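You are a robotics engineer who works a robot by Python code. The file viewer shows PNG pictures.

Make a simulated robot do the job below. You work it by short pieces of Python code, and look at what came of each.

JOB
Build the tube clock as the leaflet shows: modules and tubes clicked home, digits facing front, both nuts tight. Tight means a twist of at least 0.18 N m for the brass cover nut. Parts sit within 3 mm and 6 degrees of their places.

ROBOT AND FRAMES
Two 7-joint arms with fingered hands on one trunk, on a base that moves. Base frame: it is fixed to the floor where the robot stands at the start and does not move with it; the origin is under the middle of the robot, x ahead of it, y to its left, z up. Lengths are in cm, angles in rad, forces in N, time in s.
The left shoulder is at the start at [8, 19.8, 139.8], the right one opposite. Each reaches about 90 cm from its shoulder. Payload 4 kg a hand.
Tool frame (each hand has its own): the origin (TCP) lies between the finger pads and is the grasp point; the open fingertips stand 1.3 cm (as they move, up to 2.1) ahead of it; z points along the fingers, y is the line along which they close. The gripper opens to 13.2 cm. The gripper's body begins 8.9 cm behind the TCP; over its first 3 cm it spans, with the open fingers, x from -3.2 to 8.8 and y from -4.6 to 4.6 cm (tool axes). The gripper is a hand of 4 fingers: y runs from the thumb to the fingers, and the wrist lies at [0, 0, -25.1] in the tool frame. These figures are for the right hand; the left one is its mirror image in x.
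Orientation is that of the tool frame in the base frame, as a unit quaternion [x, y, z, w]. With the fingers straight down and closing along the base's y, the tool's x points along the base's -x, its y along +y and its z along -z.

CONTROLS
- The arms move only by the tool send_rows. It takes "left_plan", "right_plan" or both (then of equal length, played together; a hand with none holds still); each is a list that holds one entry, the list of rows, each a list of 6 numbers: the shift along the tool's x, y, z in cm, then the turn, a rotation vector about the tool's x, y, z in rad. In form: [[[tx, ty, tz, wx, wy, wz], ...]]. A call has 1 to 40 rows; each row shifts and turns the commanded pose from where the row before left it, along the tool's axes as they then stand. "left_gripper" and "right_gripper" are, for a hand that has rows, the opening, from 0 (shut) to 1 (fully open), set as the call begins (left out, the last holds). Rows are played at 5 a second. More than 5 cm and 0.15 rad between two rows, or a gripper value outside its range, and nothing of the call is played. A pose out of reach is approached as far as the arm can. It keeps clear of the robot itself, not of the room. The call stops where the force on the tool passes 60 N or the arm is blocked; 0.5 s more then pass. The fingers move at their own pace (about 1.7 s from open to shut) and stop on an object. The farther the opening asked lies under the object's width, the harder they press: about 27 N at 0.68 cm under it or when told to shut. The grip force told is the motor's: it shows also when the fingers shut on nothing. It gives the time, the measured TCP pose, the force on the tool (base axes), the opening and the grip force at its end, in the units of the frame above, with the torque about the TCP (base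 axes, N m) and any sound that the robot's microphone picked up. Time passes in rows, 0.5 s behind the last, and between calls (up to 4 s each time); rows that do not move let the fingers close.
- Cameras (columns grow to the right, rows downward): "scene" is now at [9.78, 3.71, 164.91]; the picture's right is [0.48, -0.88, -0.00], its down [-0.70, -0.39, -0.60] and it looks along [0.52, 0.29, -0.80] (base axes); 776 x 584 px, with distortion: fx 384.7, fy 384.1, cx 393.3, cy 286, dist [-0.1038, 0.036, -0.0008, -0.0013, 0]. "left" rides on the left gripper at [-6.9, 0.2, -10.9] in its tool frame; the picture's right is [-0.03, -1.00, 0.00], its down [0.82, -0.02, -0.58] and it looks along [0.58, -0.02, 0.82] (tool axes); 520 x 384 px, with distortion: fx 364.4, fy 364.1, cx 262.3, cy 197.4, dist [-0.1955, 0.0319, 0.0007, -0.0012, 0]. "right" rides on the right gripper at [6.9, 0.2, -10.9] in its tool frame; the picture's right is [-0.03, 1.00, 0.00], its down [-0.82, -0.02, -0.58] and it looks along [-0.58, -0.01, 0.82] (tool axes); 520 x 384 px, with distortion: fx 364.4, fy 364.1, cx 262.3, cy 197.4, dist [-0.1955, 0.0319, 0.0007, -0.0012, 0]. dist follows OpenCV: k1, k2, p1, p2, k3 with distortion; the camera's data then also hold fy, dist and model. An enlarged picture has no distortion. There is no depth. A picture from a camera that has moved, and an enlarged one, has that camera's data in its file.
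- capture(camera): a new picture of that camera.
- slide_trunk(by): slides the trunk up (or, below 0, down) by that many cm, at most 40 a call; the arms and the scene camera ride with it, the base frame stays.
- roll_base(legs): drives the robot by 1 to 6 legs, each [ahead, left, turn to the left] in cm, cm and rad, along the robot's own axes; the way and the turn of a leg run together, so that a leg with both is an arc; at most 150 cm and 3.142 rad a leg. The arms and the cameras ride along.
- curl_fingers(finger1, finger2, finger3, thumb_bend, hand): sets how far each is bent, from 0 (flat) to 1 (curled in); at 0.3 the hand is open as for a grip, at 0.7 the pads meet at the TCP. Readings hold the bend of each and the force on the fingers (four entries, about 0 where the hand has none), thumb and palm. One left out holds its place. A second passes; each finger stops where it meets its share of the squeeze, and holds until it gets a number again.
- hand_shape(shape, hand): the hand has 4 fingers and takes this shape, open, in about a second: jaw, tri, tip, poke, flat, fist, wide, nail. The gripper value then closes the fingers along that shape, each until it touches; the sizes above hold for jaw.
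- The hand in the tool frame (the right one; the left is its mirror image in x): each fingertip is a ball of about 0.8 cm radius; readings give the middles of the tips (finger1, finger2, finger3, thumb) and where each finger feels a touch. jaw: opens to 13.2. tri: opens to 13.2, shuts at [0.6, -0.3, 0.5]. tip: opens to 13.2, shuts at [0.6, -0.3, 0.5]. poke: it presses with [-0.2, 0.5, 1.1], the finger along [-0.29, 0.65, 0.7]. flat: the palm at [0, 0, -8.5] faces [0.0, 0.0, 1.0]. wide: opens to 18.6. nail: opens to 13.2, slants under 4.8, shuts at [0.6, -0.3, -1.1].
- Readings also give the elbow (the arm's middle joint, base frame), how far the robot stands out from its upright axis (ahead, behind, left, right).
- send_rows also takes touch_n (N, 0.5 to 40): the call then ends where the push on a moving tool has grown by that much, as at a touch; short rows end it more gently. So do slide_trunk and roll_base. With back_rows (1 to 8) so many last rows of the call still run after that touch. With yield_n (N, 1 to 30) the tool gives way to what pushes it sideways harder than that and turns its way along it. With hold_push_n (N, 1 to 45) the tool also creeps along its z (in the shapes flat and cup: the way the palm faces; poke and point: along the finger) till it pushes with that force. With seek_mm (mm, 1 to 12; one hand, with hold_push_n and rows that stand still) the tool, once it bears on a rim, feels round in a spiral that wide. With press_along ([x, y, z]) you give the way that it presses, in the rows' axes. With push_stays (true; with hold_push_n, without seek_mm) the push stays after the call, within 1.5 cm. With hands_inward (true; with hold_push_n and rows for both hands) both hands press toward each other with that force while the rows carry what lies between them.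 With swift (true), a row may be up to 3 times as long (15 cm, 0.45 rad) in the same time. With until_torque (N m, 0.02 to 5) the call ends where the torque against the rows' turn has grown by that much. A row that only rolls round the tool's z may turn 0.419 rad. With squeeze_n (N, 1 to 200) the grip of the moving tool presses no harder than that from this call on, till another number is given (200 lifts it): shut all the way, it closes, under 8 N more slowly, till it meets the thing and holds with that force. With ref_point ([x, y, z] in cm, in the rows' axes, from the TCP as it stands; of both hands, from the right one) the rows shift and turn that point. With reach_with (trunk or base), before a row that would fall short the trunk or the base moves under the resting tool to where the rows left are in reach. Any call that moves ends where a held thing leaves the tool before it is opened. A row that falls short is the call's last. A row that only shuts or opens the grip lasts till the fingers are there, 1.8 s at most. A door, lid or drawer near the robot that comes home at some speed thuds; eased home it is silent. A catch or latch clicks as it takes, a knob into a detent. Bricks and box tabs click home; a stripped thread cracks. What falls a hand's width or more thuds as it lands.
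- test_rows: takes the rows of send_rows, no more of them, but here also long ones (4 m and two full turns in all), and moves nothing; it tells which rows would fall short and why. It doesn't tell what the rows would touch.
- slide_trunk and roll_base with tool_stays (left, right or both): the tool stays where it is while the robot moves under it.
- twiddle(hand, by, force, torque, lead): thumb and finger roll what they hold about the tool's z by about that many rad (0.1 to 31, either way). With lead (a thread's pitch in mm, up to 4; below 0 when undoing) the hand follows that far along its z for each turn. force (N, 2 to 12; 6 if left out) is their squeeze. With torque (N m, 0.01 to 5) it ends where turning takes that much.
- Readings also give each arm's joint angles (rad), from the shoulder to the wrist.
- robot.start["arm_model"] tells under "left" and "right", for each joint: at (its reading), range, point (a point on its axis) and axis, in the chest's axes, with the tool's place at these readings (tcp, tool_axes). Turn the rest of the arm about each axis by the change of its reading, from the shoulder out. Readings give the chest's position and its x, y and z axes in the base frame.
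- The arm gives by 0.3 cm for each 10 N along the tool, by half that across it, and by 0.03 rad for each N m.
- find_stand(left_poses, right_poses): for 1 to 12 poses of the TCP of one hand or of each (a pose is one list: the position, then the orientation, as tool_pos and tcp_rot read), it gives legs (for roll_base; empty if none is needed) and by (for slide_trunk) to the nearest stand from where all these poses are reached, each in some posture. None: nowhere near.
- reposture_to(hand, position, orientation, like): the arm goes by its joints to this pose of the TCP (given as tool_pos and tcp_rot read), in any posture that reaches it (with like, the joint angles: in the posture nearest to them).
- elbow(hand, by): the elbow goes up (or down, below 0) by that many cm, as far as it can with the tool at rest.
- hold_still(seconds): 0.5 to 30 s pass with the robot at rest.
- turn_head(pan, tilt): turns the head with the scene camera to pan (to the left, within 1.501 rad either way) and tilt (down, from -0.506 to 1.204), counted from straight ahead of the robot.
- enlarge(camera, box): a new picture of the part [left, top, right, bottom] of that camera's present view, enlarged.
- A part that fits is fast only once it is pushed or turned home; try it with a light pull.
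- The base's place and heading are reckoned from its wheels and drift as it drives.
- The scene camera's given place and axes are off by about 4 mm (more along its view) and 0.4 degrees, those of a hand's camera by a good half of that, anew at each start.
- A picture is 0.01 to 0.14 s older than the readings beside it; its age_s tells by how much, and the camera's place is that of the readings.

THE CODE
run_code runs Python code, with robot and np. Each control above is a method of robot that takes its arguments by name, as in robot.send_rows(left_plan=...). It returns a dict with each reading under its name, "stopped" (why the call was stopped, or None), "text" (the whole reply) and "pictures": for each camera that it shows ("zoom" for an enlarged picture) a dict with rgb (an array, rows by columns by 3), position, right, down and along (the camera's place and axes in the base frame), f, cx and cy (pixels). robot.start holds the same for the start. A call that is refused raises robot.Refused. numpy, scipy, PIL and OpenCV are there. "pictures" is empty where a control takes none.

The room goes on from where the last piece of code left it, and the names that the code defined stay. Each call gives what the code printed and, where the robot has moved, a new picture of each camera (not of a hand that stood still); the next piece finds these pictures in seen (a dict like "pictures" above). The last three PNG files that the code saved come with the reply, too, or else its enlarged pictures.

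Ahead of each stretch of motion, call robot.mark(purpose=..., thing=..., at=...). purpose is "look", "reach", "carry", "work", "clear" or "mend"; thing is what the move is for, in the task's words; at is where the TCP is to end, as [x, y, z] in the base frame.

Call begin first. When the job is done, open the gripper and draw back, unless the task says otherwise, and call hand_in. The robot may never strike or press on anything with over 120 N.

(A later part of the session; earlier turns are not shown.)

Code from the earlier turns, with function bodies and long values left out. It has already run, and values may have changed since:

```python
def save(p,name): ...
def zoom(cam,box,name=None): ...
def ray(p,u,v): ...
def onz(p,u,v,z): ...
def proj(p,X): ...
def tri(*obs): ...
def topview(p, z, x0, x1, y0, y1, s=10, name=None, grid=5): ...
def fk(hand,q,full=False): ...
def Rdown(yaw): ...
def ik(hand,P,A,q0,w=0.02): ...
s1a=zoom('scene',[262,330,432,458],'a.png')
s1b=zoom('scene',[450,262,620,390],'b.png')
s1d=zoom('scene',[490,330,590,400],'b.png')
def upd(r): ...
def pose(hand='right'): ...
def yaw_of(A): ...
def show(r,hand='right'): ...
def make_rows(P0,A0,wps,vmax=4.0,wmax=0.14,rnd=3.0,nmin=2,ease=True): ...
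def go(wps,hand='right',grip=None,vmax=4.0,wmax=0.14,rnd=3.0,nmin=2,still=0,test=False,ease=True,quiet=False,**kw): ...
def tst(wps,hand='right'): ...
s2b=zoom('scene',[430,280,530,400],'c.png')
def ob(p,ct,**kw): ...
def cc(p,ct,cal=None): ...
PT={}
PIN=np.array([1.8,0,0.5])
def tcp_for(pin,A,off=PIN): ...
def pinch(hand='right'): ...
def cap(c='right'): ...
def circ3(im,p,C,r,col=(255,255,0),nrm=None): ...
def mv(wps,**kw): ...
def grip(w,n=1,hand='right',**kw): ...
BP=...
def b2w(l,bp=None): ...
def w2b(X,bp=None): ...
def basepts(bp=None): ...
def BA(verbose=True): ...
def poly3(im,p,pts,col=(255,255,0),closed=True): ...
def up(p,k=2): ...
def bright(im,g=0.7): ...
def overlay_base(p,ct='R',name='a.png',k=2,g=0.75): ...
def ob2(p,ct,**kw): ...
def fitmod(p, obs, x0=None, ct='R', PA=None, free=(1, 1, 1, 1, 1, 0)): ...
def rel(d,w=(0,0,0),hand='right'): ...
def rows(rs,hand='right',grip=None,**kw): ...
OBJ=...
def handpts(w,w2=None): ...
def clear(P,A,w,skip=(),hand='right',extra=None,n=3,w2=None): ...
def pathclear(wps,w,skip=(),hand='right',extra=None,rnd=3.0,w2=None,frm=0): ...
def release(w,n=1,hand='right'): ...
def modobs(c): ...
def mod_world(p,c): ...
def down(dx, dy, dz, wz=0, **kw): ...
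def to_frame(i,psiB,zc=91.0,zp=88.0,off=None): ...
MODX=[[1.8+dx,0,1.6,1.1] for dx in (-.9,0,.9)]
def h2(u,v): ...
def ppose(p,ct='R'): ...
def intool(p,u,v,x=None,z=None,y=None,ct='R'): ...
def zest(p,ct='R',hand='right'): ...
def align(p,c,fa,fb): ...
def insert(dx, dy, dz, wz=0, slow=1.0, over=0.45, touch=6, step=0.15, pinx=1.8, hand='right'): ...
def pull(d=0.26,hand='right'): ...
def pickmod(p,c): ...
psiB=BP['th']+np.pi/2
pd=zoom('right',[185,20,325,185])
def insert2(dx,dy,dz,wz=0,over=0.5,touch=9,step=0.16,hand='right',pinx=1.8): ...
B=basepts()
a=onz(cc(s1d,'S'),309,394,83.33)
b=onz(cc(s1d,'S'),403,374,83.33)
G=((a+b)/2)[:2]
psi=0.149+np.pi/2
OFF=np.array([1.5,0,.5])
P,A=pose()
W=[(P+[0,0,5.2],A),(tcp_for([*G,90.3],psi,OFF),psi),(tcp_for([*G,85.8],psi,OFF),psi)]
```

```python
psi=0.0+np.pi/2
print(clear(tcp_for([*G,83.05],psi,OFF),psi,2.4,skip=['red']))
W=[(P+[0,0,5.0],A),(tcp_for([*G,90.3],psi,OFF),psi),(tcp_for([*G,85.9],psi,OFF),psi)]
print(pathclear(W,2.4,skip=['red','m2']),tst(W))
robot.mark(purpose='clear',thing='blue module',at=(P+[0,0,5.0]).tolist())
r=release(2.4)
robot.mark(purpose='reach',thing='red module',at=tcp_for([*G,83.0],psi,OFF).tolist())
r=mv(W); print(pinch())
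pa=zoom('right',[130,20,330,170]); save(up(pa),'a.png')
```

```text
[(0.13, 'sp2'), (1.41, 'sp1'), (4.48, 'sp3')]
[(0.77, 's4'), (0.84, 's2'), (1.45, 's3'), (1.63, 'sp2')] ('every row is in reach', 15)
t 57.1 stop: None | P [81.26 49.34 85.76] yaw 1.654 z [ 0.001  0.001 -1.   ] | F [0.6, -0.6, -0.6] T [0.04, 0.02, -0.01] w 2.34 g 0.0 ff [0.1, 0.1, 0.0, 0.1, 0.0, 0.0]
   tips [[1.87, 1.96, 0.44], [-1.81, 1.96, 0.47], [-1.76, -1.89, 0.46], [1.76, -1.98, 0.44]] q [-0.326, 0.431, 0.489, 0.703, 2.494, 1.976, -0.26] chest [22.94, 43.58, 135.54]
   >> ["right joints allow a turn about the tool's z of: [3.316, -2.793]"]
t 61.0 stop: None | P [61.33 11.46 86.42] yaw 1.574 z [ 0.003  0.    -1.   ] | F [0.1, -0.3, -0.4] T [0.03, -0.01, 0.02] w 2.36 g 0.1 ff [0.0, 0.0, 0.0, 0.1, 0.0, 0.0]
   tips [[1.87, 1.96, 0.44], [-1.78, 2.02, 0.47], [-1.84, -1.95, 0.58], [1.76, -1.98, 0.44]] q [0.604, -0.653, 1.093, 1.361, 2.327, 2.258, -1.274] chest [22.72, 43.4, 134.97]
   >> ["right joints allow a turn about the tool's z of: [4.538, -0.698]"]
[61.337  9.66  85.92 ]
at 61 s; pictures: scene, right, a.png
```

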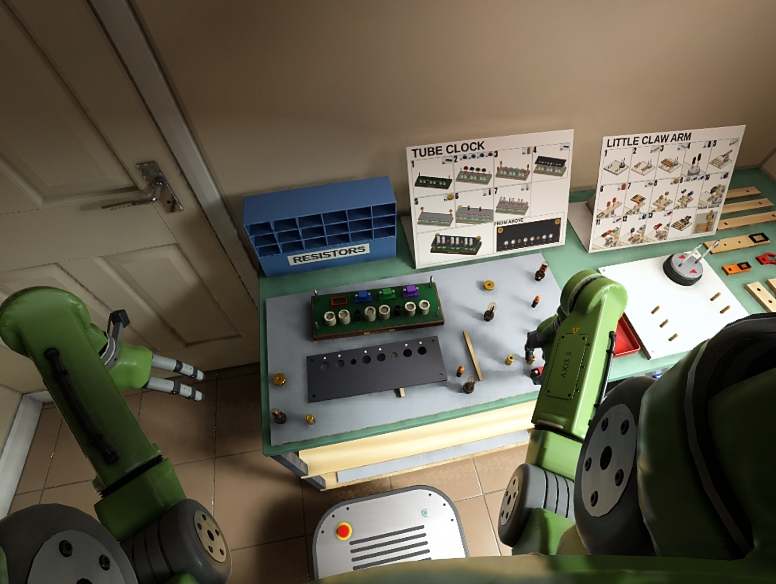

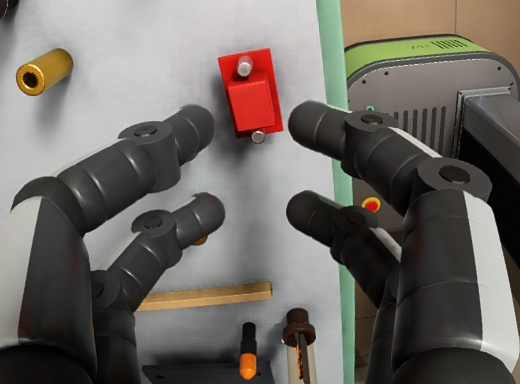

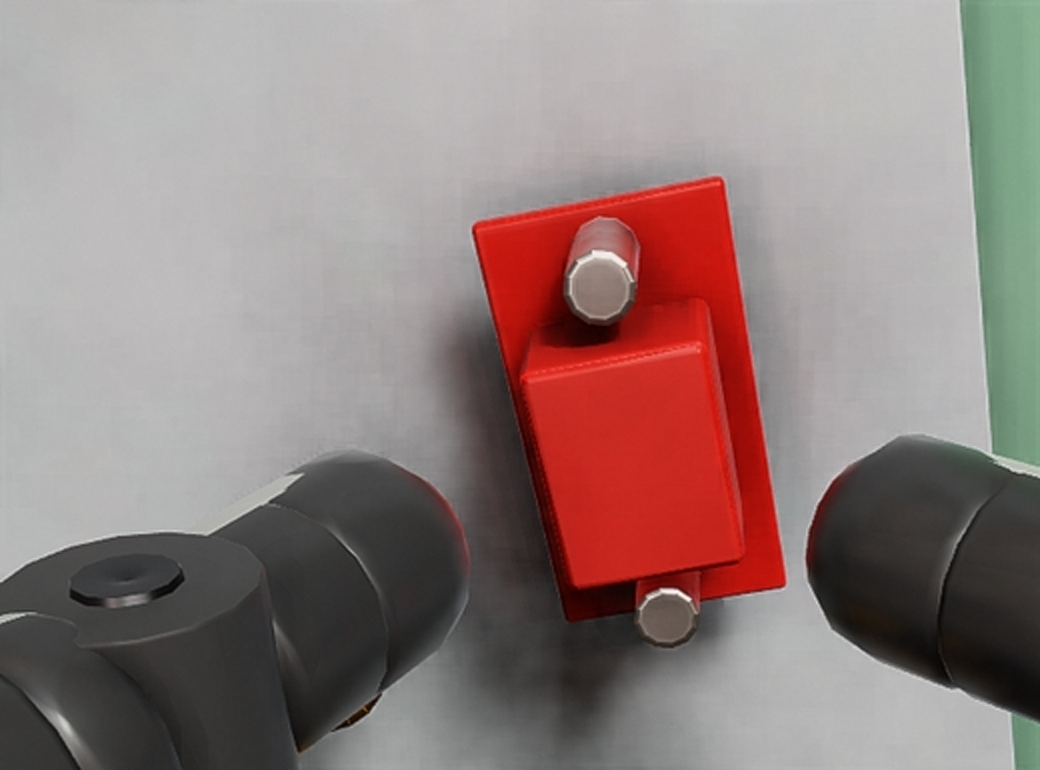

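```python
d=pickmod(pa,[(472,228),(724,182),(785,585),(566,622),(600,288),(667,617)]); print(d)
z=zest(pa)
for uv in [(378,708),(345,728),(303,748)]: print(intool(pa,*h2(*uv),z=z-83.95))
P,A=ppose(pa); print('sp2 model',A.T@(np.array([*OBJ['sp2'][:2],83.95])-P))
q=zoom('right',[5,35,95,103]); save(up(q),'a.png'); g4=q
```

```text
[ 1.477 -0.11   4.477 -0.147 -0.008  0.001] [ 0.4 -0.2 -0.7 -0.6  0.2  0.6  0.1 -0.   0.4  0.6 -0.4 -0.3] z by height 4.311892019499467
(np.float64(-0.29348054573113), np.float64(-0.11026909536863634), np.float64(3.014412644430789), np.float64(-0.14694855887775596))
[-0.425 -2.487  2.512]
[-0.621 -2.813  2.512]
[-0.817 -3.225  2.512]
sp2 model [ 0.012 -2.851  2.561]
at 61 s; pictures: a.png
```

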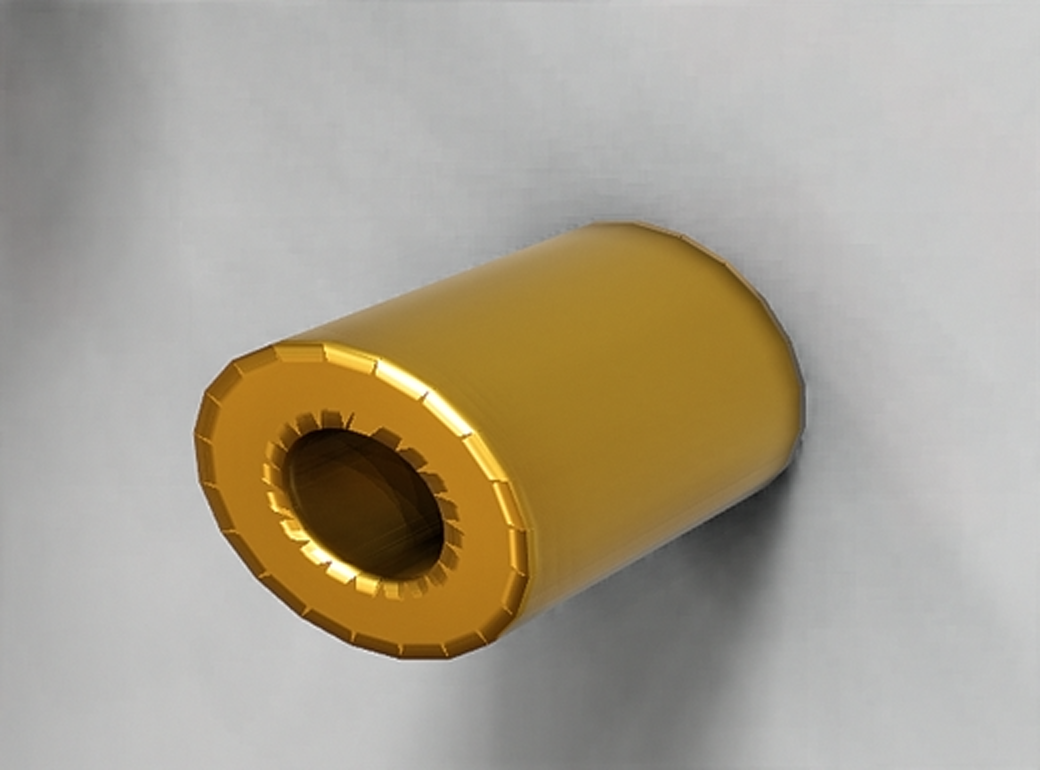

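```python
ob2(g4,'R',sp3=(361,503))
r=down(0.0,-0.08,2.95,0,touch_n=3)
pb=zoom('right',[130,40,330,190]); save(up(pb),'a.png')
```

```text
t 62.8 stop: None | P [61.23 11.47 83.41] yaw 1.574 z [ 0.003  0.    -1.   ] | F [-0.5, -0.2, 0.3] T [0.02, 0.03, 0.05] w 2.36 g 0.0 ff [0.0, 0.0, 0.0, 0.1, 0.1, 0.0]
   tips [[1.87, 1.96, 0.44], [-1.78, 2.02, 0.47], [-1.84, -1.95, 0.58], [1.76, -1.98, 0.44]] q [0.602, -0.613, 1.002, 1.349, 2.391, 2.155, -1.208] chest [22.72, 43.4, 134.97]
   >> ["right joints allow a turn about the tool's z of: [4.363, -1.571]"]
at 63 s; pictures: scene, right, a.png
```

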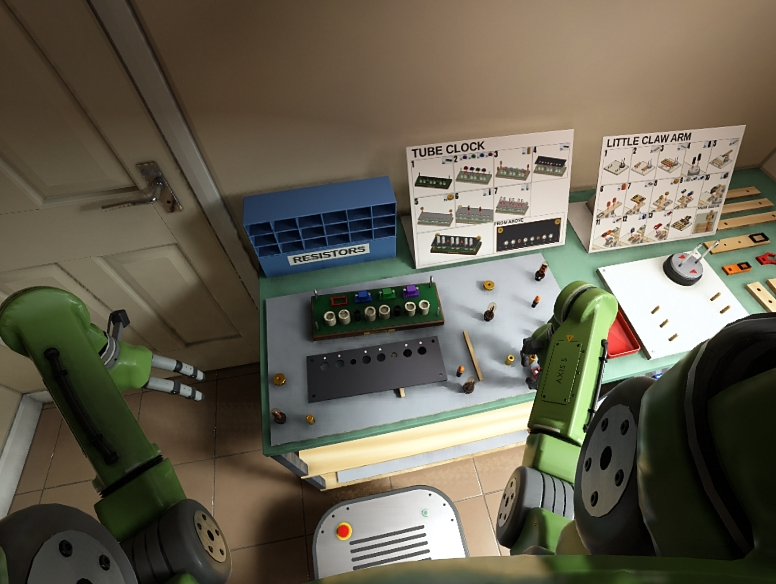

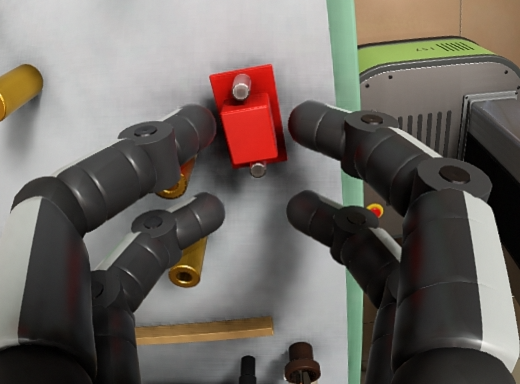

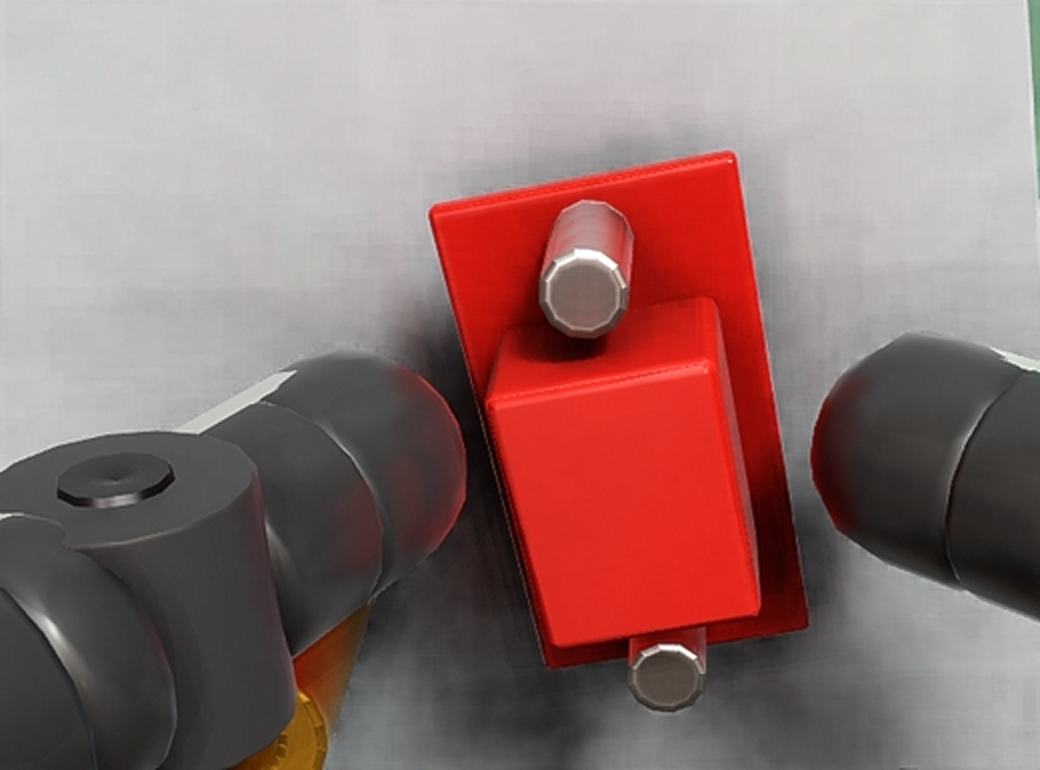

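```python
g5=zoom('right',[150,225,240,295]); 
r=grip(0.6)
pc=zoom('right',[185,40,325,185]); save(up(pc),'a.png'); save(up(g5),'b.png')
```

```text
t 64.1 stop: None | P [61.23 11.47 83.41] yaw 1.574 z [ 0.003  0.    -1.   ] | F [0.0, -0.1, 0.5] T [0.0, 0.0, 0.02] w 1.12 g 21.3 ff [19.3, 0.0, 0.0, 0.0, 19.2, 0.0]
   tips [[1.77, 1.45, 0.38], [-1.81, 0.56, 0.07], [-1.8, -0.54, 0.12], [1.84, -1.21, 0.32]] q [0.602, -0.613, 1.002, 1.349, 2.393, 2.155, -1.208] chest [22.72, 43.4, 134.97]
   >> ['right_touch: [[1.78, 1.01, 0.41], -, -, [1.9, -0.67, 0.49]]', "right joints allow a turn about the tool's z of: [4.363, -1.571]"]
at 64 s; pictures: scene, right, a.png, b.png
```

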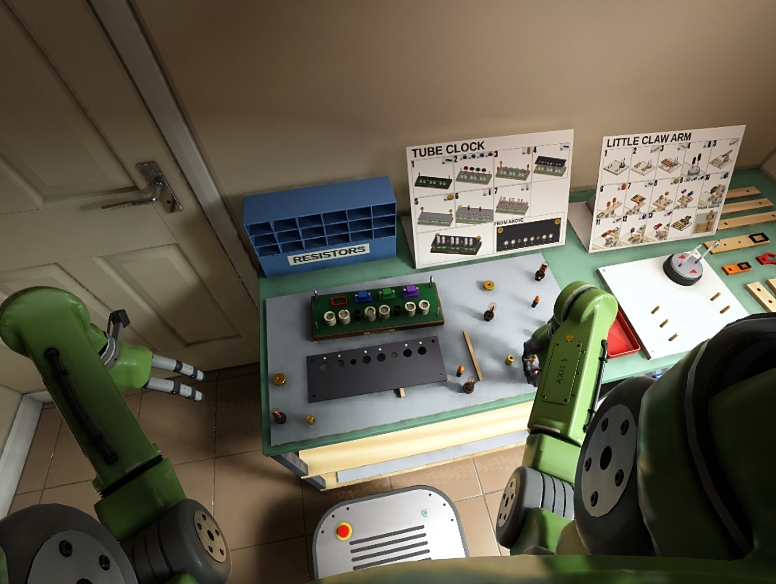

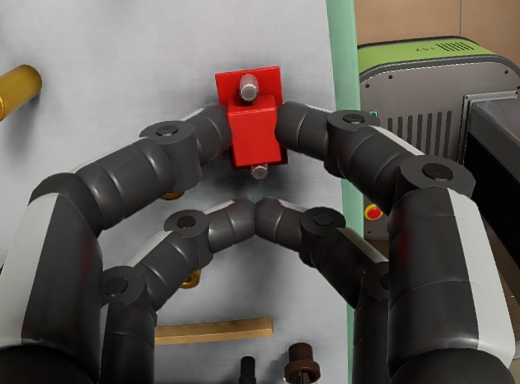

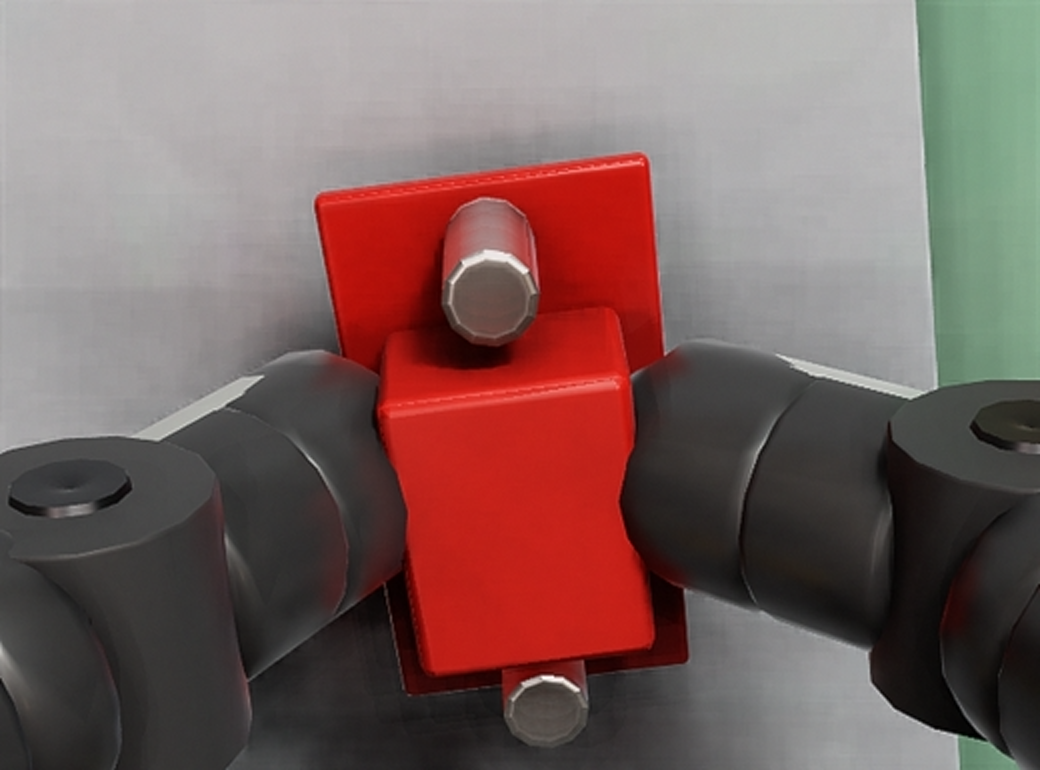

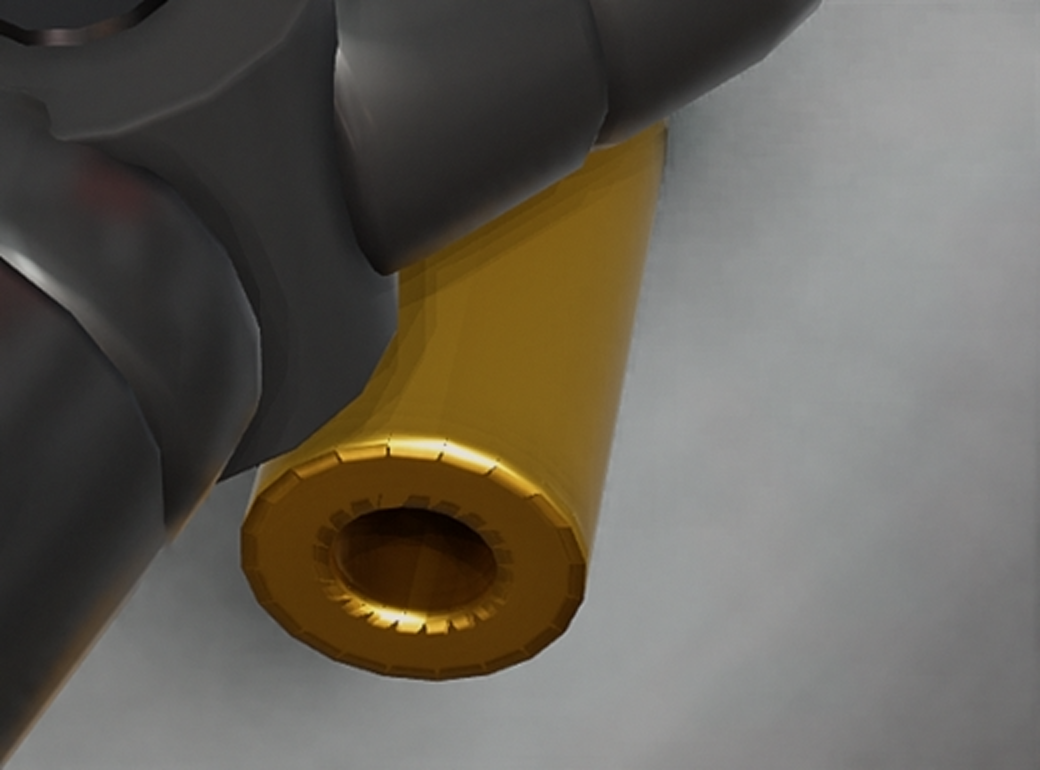

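```python
ob2(g5,'R',sp1=(413,563))
x,e=fitmod(pc,modobs([(314,201),(650,160),(689,662),(406,696),(490,299),(545,710)]),PA=ppose(pc)); print(x,e)
OBJ.pop('red')
psi=psiB+x[3]*0.8; OFF=np.array([x[0],x[1],.5]); F=PT['fr1']
P,A=pose()
W=[(np.r_[P[:2],91.3],A),(tcp_for([F[0],F[1],91.0],psi,OFF),psi),(tcp_for([F[0],F[1],86.8],psi,OFF),psi)]
print(pathclear(W,1.0,extra=MODX,w2=-.6),tst(W), clear(tcp_for([F[0],F[1],85.15],psi,OFF),psi,1.0,w2=-.6))
```

```text
[ 1.571  0.044  1.348 -0.083 -0.001  0.022] [ 1.  -0.7 -0.5 -0.3  0.5  1.   0.7 -0.8 -0.9  0.6 -0.5  0.2]
[(0.53, 'BL'), (0.62, 'sp2'), (1.44, 'm2'), (1.63, 's2')] ('every row is in reach', 16) [(0.53, 'BL'), (0.56, 's2'), (1.21, 's1')]
at 64 s; pictures: scene
```

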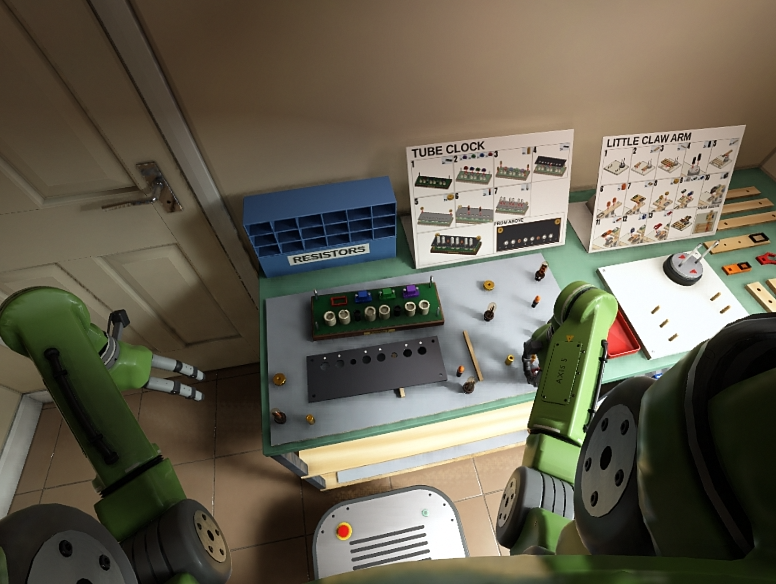

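```python
robot.mark(purpose='carry',thing='red module',at=tcp_for([F[0],F[1],85.15],psi,OFF).tolist())
r=mv(W); print(pinch())
pd=zoom('right',[185,20,325,185]); overlay_base(pd,name='a.png'); print(ppose(pd)[0])
```

```text
t 68.3 stop: None | P [80.92 55.05 87.3 ] yaw 1.582 z [-0.003 -0.003 -1.   ] | F [0.0, -0.7, -0.3] T [0.01, -0.03, 0.02] w 1.07 g 19.8 ff [17.9, 0.0, 0.1, 0.1, 17.9, 0.0]
   tips [[1.89, 1.29, 0.4], [-1.84, 0.55, 0.33], [-1.8, -0.52, 0.24], [1.84, -1.21, 0.32]] q [-0.419, 0.602, 0.332, 0.705, 2.475, 2.009, -0.112] chest [22.94, 43.62, 134.96]
   >> ['right_touch: [[1.72, 0.93, 0.44], -, -, [1.79, -0.73, 0.49]]', "right joints allow a turn about the tool's z of: [3.142, -2.967]"]
[80.939 53.249 86.805]
[80.921 55.095 87.323]
at 68 s; pictures: scene, right, a.png
```

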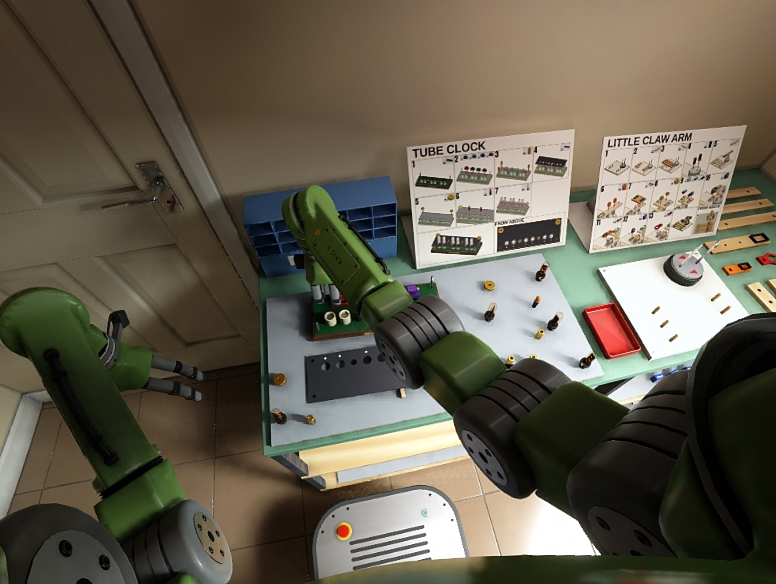

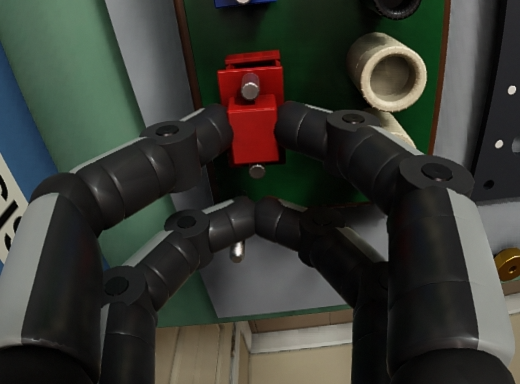

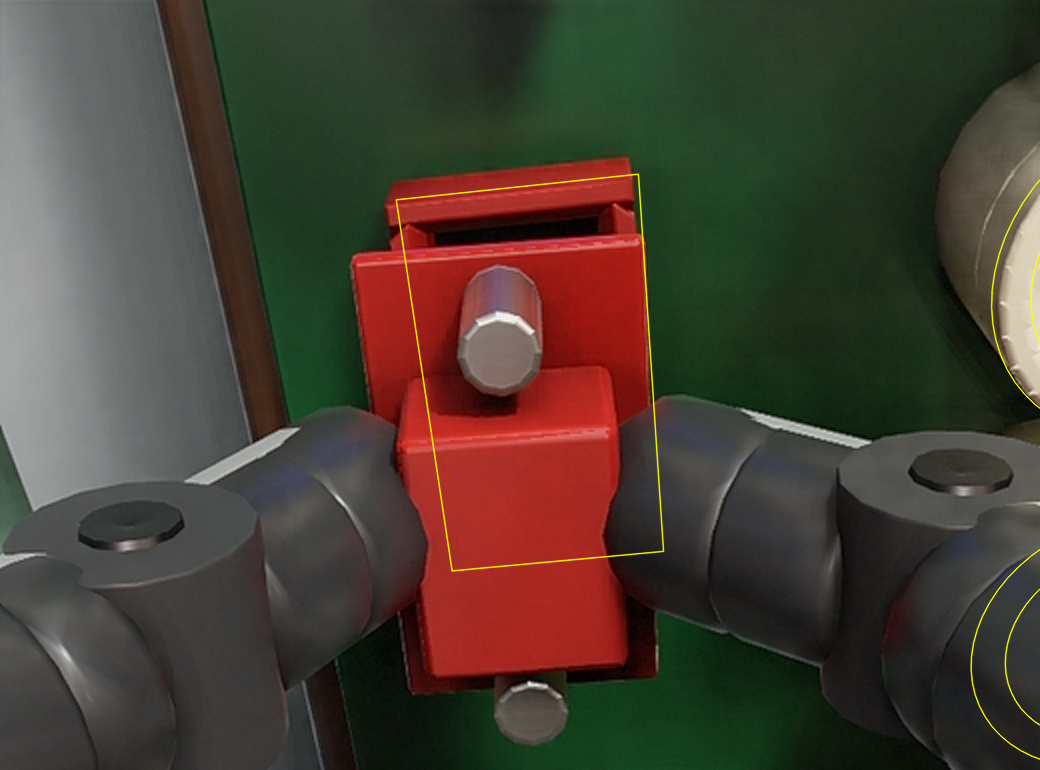

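```python
x,e=fitmod(pd,modobs([(351,265),(644,243),(657,678),(411,695),(500,354),(531,713)]),PA=ppose(pd)); z=zest(pd)
a=intool(pd,*h2(385,207),z=z-BP['zf']);b=intool(pd,*h2(632,178),z=z-BP['zf'])
ang=-(psiB-yaw_of(ppose(pd)[1])); fc=((a+b)/2)[:2]-BP['fl']*np.array([np.cos(ang),np.sin(ang)])
print(x,e,a,b,ang,np.arctan2(-(b-a)[0],(b-a)[1]),fc,fc-x[:2],z-84.33-x[2])
ob2(pd,'R',fr1b=(385,207),fr1c=(632,178))
q=zoom('right',[200,215,290,283]); save(up(q),'a.png'); g6=q
```

```text
[ 1.574  0.035  1.436 -0.039 -0.006  0.01 ] [ 1.2 -1.1 -1.  -0.5  0.1  0.7  0.6 -0.  -0.5  1.  -0.3  0. ] [ 3.415 -1.048  3.135] [3.591 1.05  3.135] -0.071740251985281 -0.08355262744528741 [1.772 0.125] [0.198 0.091] 1.5447852044874815
at 68 s; pictures: a.png
```

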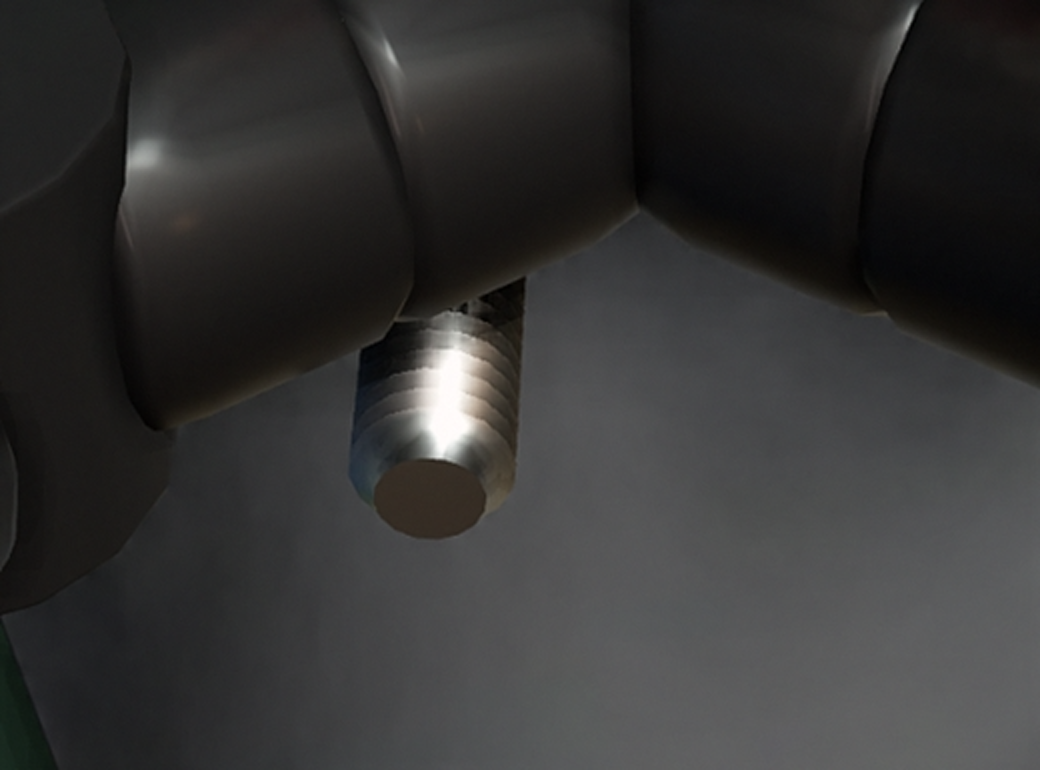

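```python
ob2(g6,'R',BLt=(429,499))
robot.mark(purpose='work',thing='red module',at=[80.85,54.85,85.75])
r=insert2(0.19,0.08,1.55,wz=-0.035,pinx=1.57)
```

```text
t 71.0 stop: stopped in row 11 (right hand): the force on the tool changed by as much as was asked; the commanded pose now lies on the row's line, as far along as the tool got | P [80.84 54.9  86.27] yaw 1.619 z [-0.004 -0.004 -1.   ] | F [0.1, 1.6, 2.6] T [-0.01, 0.03, -0.03] w 1.12 g 20.8 ff [19.8, 0.0, 0.1, 0.0, 19.7, 0.0]
   tips [[1.89, 1.29, 0.4], [-1.84, 0.55, 0.33], [-1.8, -0.52, 0.24], [1.84, -1.21, 0.32]] q [-0.419, 0.609, 0.311, 0.693, 2.491, 1.976, -0.134] chest [22.91, 43.64, 134.96]
   >> ['right_touch: [[1.81, 0.87, 0.54], -, -, [1.77, -0.72, 0.41]]', "right joints allow a turn about the tool's z of: [3.142, -2.967]", "stopped in row 11 (right hand): the force on the tool changed by as much as was asked; the commanded pose now lies on the row's line, as far along as the tool got"]
at 71 s; pictures: scene, right
```

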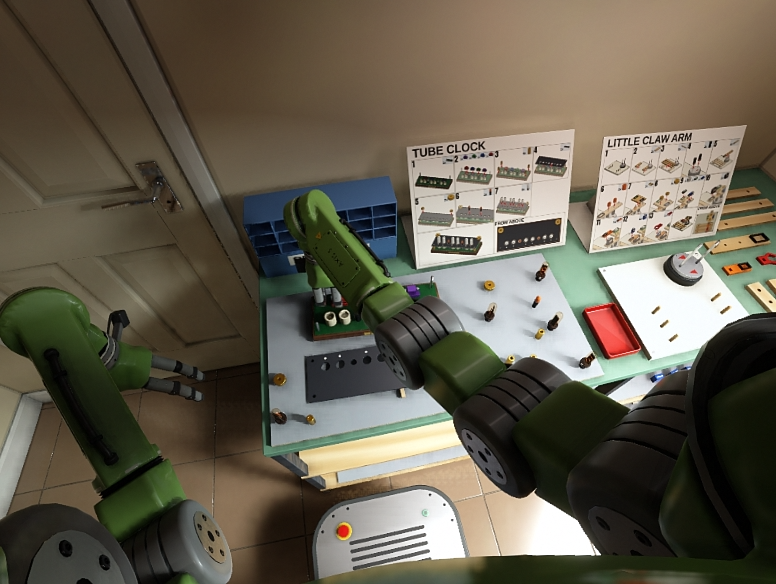

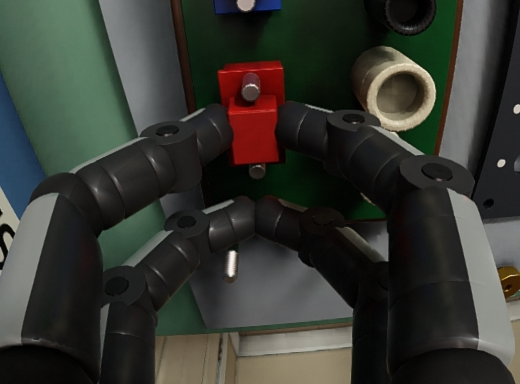

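```python
ph=zoom('right',[195,45,315,190]); overlay_base(ph,name='a.png'); print(ppose(ph)[0])
sa=zoom('scene',[305,270,375,325],'b.png')
```

```text
[80.757 55.021 86.309]
at 71 s; pictures: a.png, b.png
```

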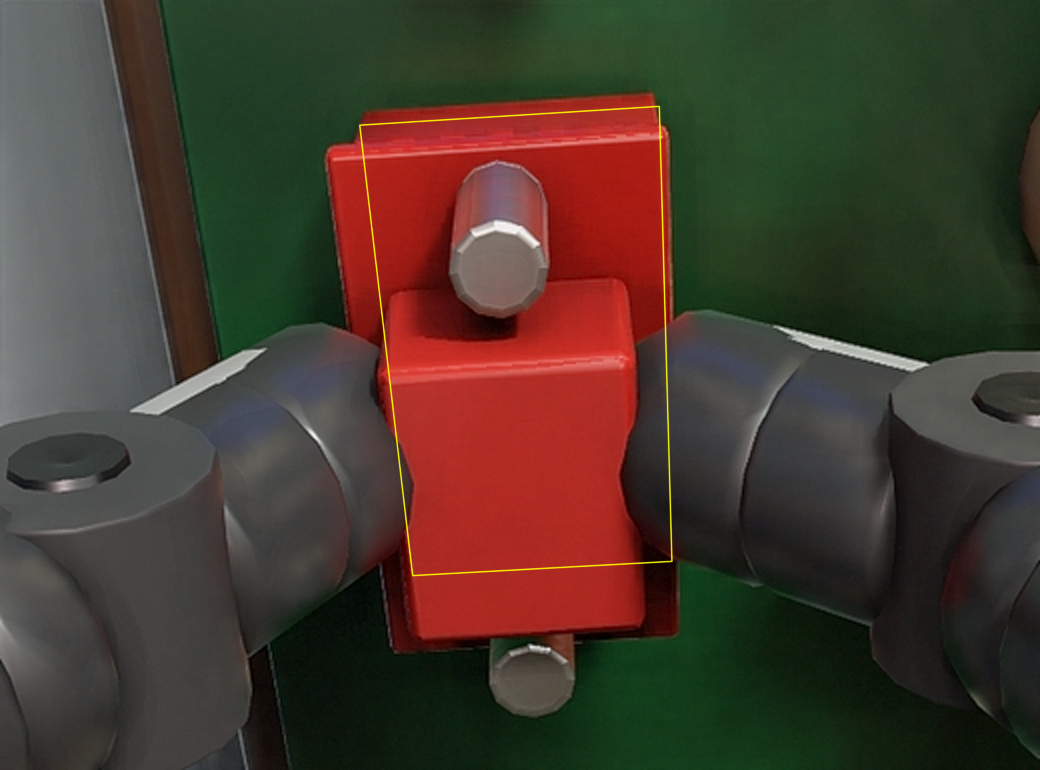

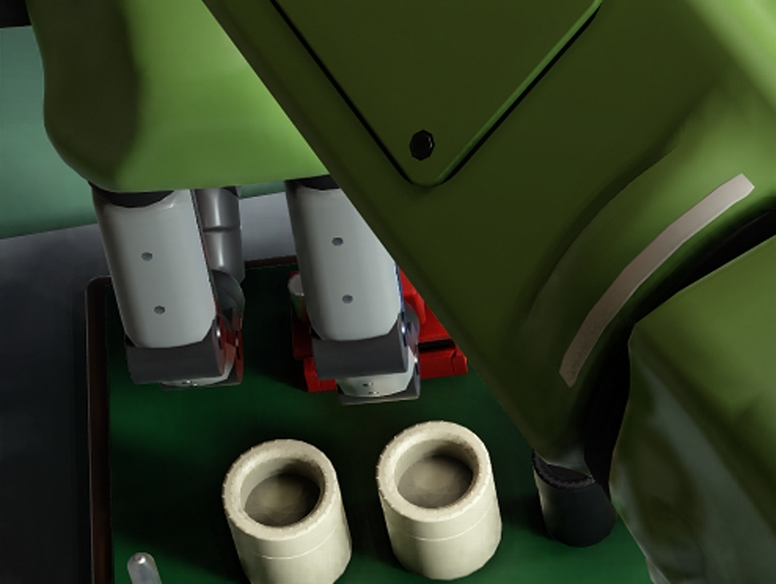

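```python
x,e=fitmod(ph,modobs([(326,155),(669,134),(679,636),(391,654),(498,269),(532,681)]),PA=ppose(ph)); z=zest(ph)
a=intool(ph,*h2(364,110),z=z-BP['zb']);b=intool(ph,*h2(654,94),z=z-BP['zb'])
ang=-(psiB-yaw_of(ppose(ph)[1])); fc=((a+b)/2)[:2]-BP['fl']*np.array([np.cos(ang),np.sin(ang)])
print(x,e,a,b,ang,np.arctan2(-(b-a)[0],(b-a)[1]),fc,fc-x[:2],z-84.33-x[2])
```

```text
[ 1.625  0.051  1.334 -0.03   0.028  0.007] [ 0.6 -0.7 -1.  -0.7 -0.2  0.9  0.9 -0.4  0.2  0.8 -0.4  0.1] [ 3.345 -1.022  2.899] [3.398 1.075 2.899] -0.03141144117156691 -0.025120555090179443 [1.636 0.081] [0.011 0.031] 0.6249986335455664
at 71 s; pictures: none, as the robot has not moved
```

```python
r=rows([[-.07,.03,0,0,0,0],[0,0,.1,0,0,0]]+[[0,0,.14,0,0,0]]*8,touch_n=11)
```

```text
t 73.7 stop: stopped in row 10 (right hand): the force on the tool changed by as much as was asked; the commanded pose now lies on the row's line, as far along as the tool got | P [80.76 54.94 85.58] yaw 1.619 z [-0.004 -0.004 -1.   ] | F [-2.3, 2.1, 3.0] T [-0.04, 0.05, -0.03] w 1.12 g 21.3 ff [21.5, 0.0, 0.0, 0.0, 19.7, 0.1]
   tips [[1.82, 1.38, 0.35], [-1.84, 0.55, 0.33], [-1.8, -0.52, 0.24], [1.84, -1.21, 0.32]] q [-0.417, 0.623, 0.288, 0.681, 2.505, 1.95, -0.119] chest [22.9, 43.68, 135.05]
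   >> ['right_touch: [[1.72, 0.84, 0.61], -, -, [1.79, -0.76, 0.49]]', "right joints allow a turn about the tool's z of: [3.142, -2.967]", 'heard: snap', "stopped in row 10 (right hand): the force on the tool changed by as much as was asked; the commanded pose now lies on the row's line, as far along as the tool got"]
at 74 s; pictures: scene, right
```

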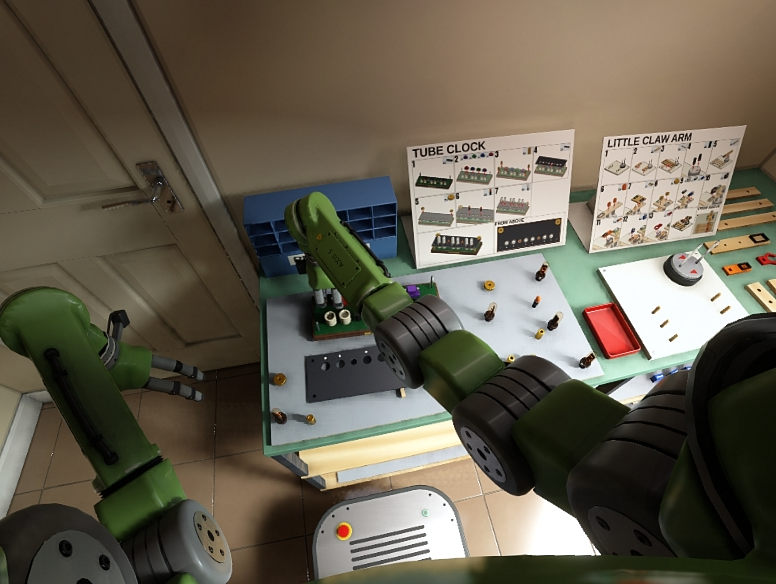

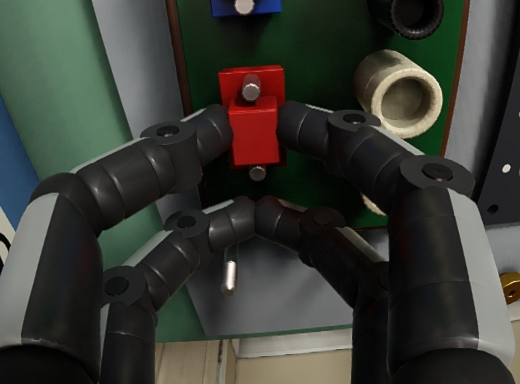

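```python
r=pull(0.26)
OBJ['m1']=(*PT['fr1'][:2],1.9,85.9)
BA()
B=basepts()
for k in ('BL','BR','FL','FR'): OBJ[k]=(*B[k+'t'][:2],.3,B[k+'t'][2])
for i in range(1,9): OBJ['s%d'%i]=(*B['s%d'%i][:2],1.2 if i not in(3,6) else .72,BP['zs'])
print(PT['sp1'],PT['sp3'])
c1a=cc(s1a,'S');c1b=cc(s1b,'S');c1d=cc(s1d,'S')
ZSP=84.0
for k,p,uv in [('sp1',c1d,(125,290)),('sp2',c1d,(284,287)),('sp3',c1d,(343,101)),('sp4',c1a,(245,418))]:
    X=onz(p,*uv,ZSP); OBJ[k]=(*X[:2],.68,ZSP); print(k,X)
for nm,p,uv in [('T3',c1b,(156,277)),('T4',c1b,(376,103)),('T5',c1b,(428,317)),('T6',c1b,(573,485)),('T1',c1a,(116,420)),('T2',cc(s2b,'S'),(314,550))]:
    X=onz(p,*uv,83.1); OBJ[nm]=(*X[:2],1.2,88.4); print(nm,X)
def scan(pin,w,skip,w2=None,ps=np.arange(-2.0,3.2,0.25),off=PIN):
    return ' '.join('%.2f:%.1f'%(p,clear(tcp_for(pin,p,off),p,w,skip=skip,w2=w2)[0][0]) for p in ps)
for k in ('sp4','sp1','sp2','sp3'): print(k,scan([*OBJ[k][:2],83.3],2.4,[k]))
for k in ('BL','FL','BR','FR'): print(k,scan([*OBJ[k][:2],85.5],2.0,[k]))
```

```text
t 74.8 stop: None | P [80.72 54.93 85.63] yaw 1.619 z [-0.006 -0.003 -1.   ] | F [1.8, 3.2, -1.6] T [0.07, 0.03, 0.04] w 1.11 g 21.2 ff [18.8, 0.1, 0.1, 0.0, 20.4, 0.0]
   tips [[1.8, 1.33, 0.42], [-1.84, 0.55, 0.33], [-1.8, -0.52, 0.24], [1.84, -1.21, 0.32]] q [-0.417, 0.607, 0.3, 0.695, 2.501, 1.96, -0.127] chest [22.97, 43.59, 135.09]
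   >> ['right_touch: [[1.79, 0.92, 0.47], -, -, [1.78, -0.73, 0.42]]', "right joints allow a turn about the tool's z of: [3.142, -2.967]"]
PULL [1.35, 3.44, -1.08]
rms 0.7702336637700791 bad [('s2', 'R', array([ 3.4, -0.9])), ('FRf', 'S', array([-0.8, -3.1]))] fix [ 0.6  1.2  0.2  0.9  0.3 -0.5  0.5 -0.9]
R [0.3108, 0.0461, 0.0028, 0.0019, -0.0013, 0.0006] sd [0.0379, 0.039, 0.0776, 0.0018, 0.0018, 0.0019]
S [0.2151, 0.0004, 0.179, 0.0049, -0.0003, 0.0013] sd [0.2168, 0.2467, 0.172, 0.0028, 0.0023, 0.0017]
{'x0': 76.588, 'y0': 44.539, 'th': 0.081, 'zs': 85.954, 'zb': 83.422, 'zf': 84.239, 'a': 1.598, 'b': 4.489, 'c': 7.388, 'd': 10.599, 'fx': 4.865, 'fp': 5.572, 'fl': 1.736, 'fw': 1.029, 'pb': 6.139, 'pf': -1.867, 'py': 13.386, 'zB': 87.903, 'zF': 87.013, 'zk': 85.951} sd [0.036 0.042 0.002 0.085 0.099 0.089]
view offsets [((np.float64(61.0), np.float64(4.7), np.float64(94.4)), [-0.07, 0.0, -0.01]), ((np.float64(61.1), np.float64(4.6), np.float64(97.4)), [0.09, -0.01, 0.05]), ((np.float64(61.8), np.float64(45.4), np.float64(113.1)), [-0.02, -0.07, -0.0]), ((np.float64(80.8), np.float64(48.2), np.float64(98.2)), [0.05, -0.07, 0.06]), ((np.float64(82.1), np.float64(37.2), np.float64(99.4)), [-0.08, -0.01, -0.0]), ((np.float64(82.4), np.float64(31.8), np.float64(99.4)), [-0.0, 0.1, -0.06])]
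[64.403 16.286 83.836] [70.182  8.062 84.051]
sp1 [64.296 16.382 84.   ]
sp2 [64.12  11.564 84.   ]
sp3 [70.121  8.134 84.   ]
sp4 [54.157 58.492 84.   ]
T3 [75.542 18.846 83.1  ]
T4 [86.337  3.626 83.1  ]
T5 [72.274  4.552 83.1  ]
T6 [62.427 -0.137 83.1  ]
T1 [54.641 64.669 83.1  ]
T2 [58.851 26.345 83.1  ]
sp4 -2.00:3.6 -1.75:4.3 -1.50:4.2 -1.25:3.5 -1.00:2.5 -0.75:1.4 -0.50:0.2 -0.25:-0.8 0.00:-1.1 0.25:-0.6 0.50:-1.3 0.75:-1.3 1.00:-0.4 1.25:0.4 1.50:1.2 1.75:0.4 2.00:-0.5 2.25:-1.3 2.50:-1.3 2.75:-0.5 3.00:-1.1
sp1 -2.00:-0.7 -1.75:0.2 -1.50:0.4 -1.25:-0.6 -1.00:-0.9 -0.75:-0.5 -0.50:0.4 -0.25:0.5 0.00:0.3 0.25:0.6 0.50:1.1 0.75:1.8 1.00:2.5 1.25:2.9 1.50:3.6 1.75:3.3 2.00:2.7 2.25:2.0 2.50:1.3 2.75:0.7 3.00:0.4
sp2 -2.00:2.1 -1.75:1.9 -1.50:1.1 -1.25:0.7 -1.00:0.9 -0.75:1.6 -0.50:0.9 -0.25:0.5 0.00:0.3 0.25:0.6 0.50:0.1 0.75:-0.7 1.00:-0.9 1.25:-0.3 1.50:0.7 1.75:-0.1 2.00:-0.9 2.25:-0.9 2.50:-0.1 2.75:0.7 3.00:0.4
sp3 -2.00:-1.1 -1.75:-1.2 -1.50:-1.1 -1.25:-0.8 -1.00:-0.1 -0.75:-0.9 -0.50:-1.1 -0.25:-1.2 0.00:-0.9 0.25:-1.2 0.50:-1.3 0.75:-1.3 1.00:-0.5 1.25:0.4 1.50:1.2 1.75:0.8 2.00:0.7 2.25:1.2 2.50:1.8 2.75:1.1 3.00:0.3
BL -2.00:-0.9 -1.75:-0.4 -1.50:-0.9 -1.25:-0.9 -1.00:-0.9 -0.75:-0.5 -0.50:0.2 -0.25:0.0 0.00:0.1 0.25:0.3 0.50:0.8 0.75:1.4 1.00:1.9 1.25:2.5 1.50:2.5 1.75:2.0 2.00:1.5 2.25:0.9 2.50:0.4 2.75:0.1 3.00:0.0
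FL -2.00:-0.4 -1.75:-0.6 -1.50:-0.9 -1.25:-0.9 -1.00:-0.6 -0.75:-0.7 -0.50:-0.9 -0.25:-0.9 0.00:-0.5 0.25:-0.5 0.50:-0.7 0.75:-0.8 1.00:-0.6 1.25:-0.2 1.50:0.3 1.75:0.9 2.00:1.4 2.25:1.8 2.50:1.3 2.75:0.9 3.00:0.3
BR -2.00:1.1 -1.75:1.7 -1.50:2.1 -1.25:2.7 -1.00:2.3 -0.75:1.8 -0.50:1.2 -0.25:0.7 0.00:0.3 0.25:0.1 0.50:0.1 0.75:0.1 1.00:-0.7 1.25:-0.8 1.50:-0.8 1.75:-0.8 2.00:-0.7 2.25:-0.8 2.50:-0.8 2.75:-0.8 3.00:-0.1
FR -2.00:1.6 -1.75:1.2 -1.50:0.7 -1.25:0.1 -1.00:-0.4 -0.75:-0.7 -0.50:-0.8 -0.25:-0.7 0.00:-0.3 0.25:-0.8 0.50:-0.9 0.75:-0.9 1.00:-0.4 1.25:-0.8 1.50:-0.9 1.75:-0.9 2.00:-0.4 2.25:-0.6 2.50:-0.8 2.75:-0.8 3.00:-0.6
at 75 s; pictures: scene
```

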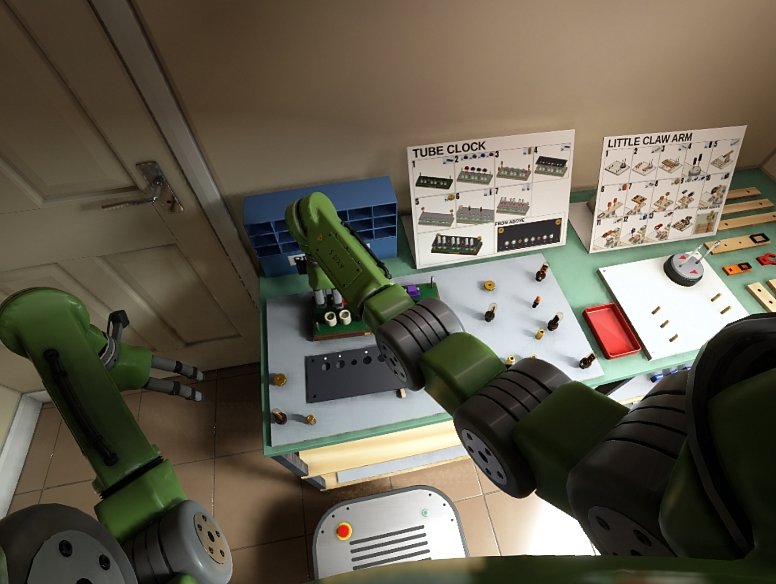

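```python
psi=1.5; G=np.array(OBJ['sp4'][:2])
P,A=pose()
W=[(P+[0,0,5.5],A),(tcp_for([*G,90.6],psi),psi),(tcp_for([*G,86.0],psi),psi)]
print(pathclear(W,2.3,skip=['m1']),tst(W))
print(tst(W+[(tcp_for([*G,83.3],psi),psi),(tcp_for([*G,91.5],psi),psi),(tcp_for([*OBJ['BL'][:2],91.5],1.4),1.4),(tcp_for([*OBJ['BL'][:2],85.4],1.4),1.4)]))
```

```text
[(0.54, 's2'), (0.68, 'BL'), (0.76, 's1'), (1.17, 'T1')] ('every row is in reach', 11)
('every row is in reach', 21)
at 75 s; pictures: scene
```

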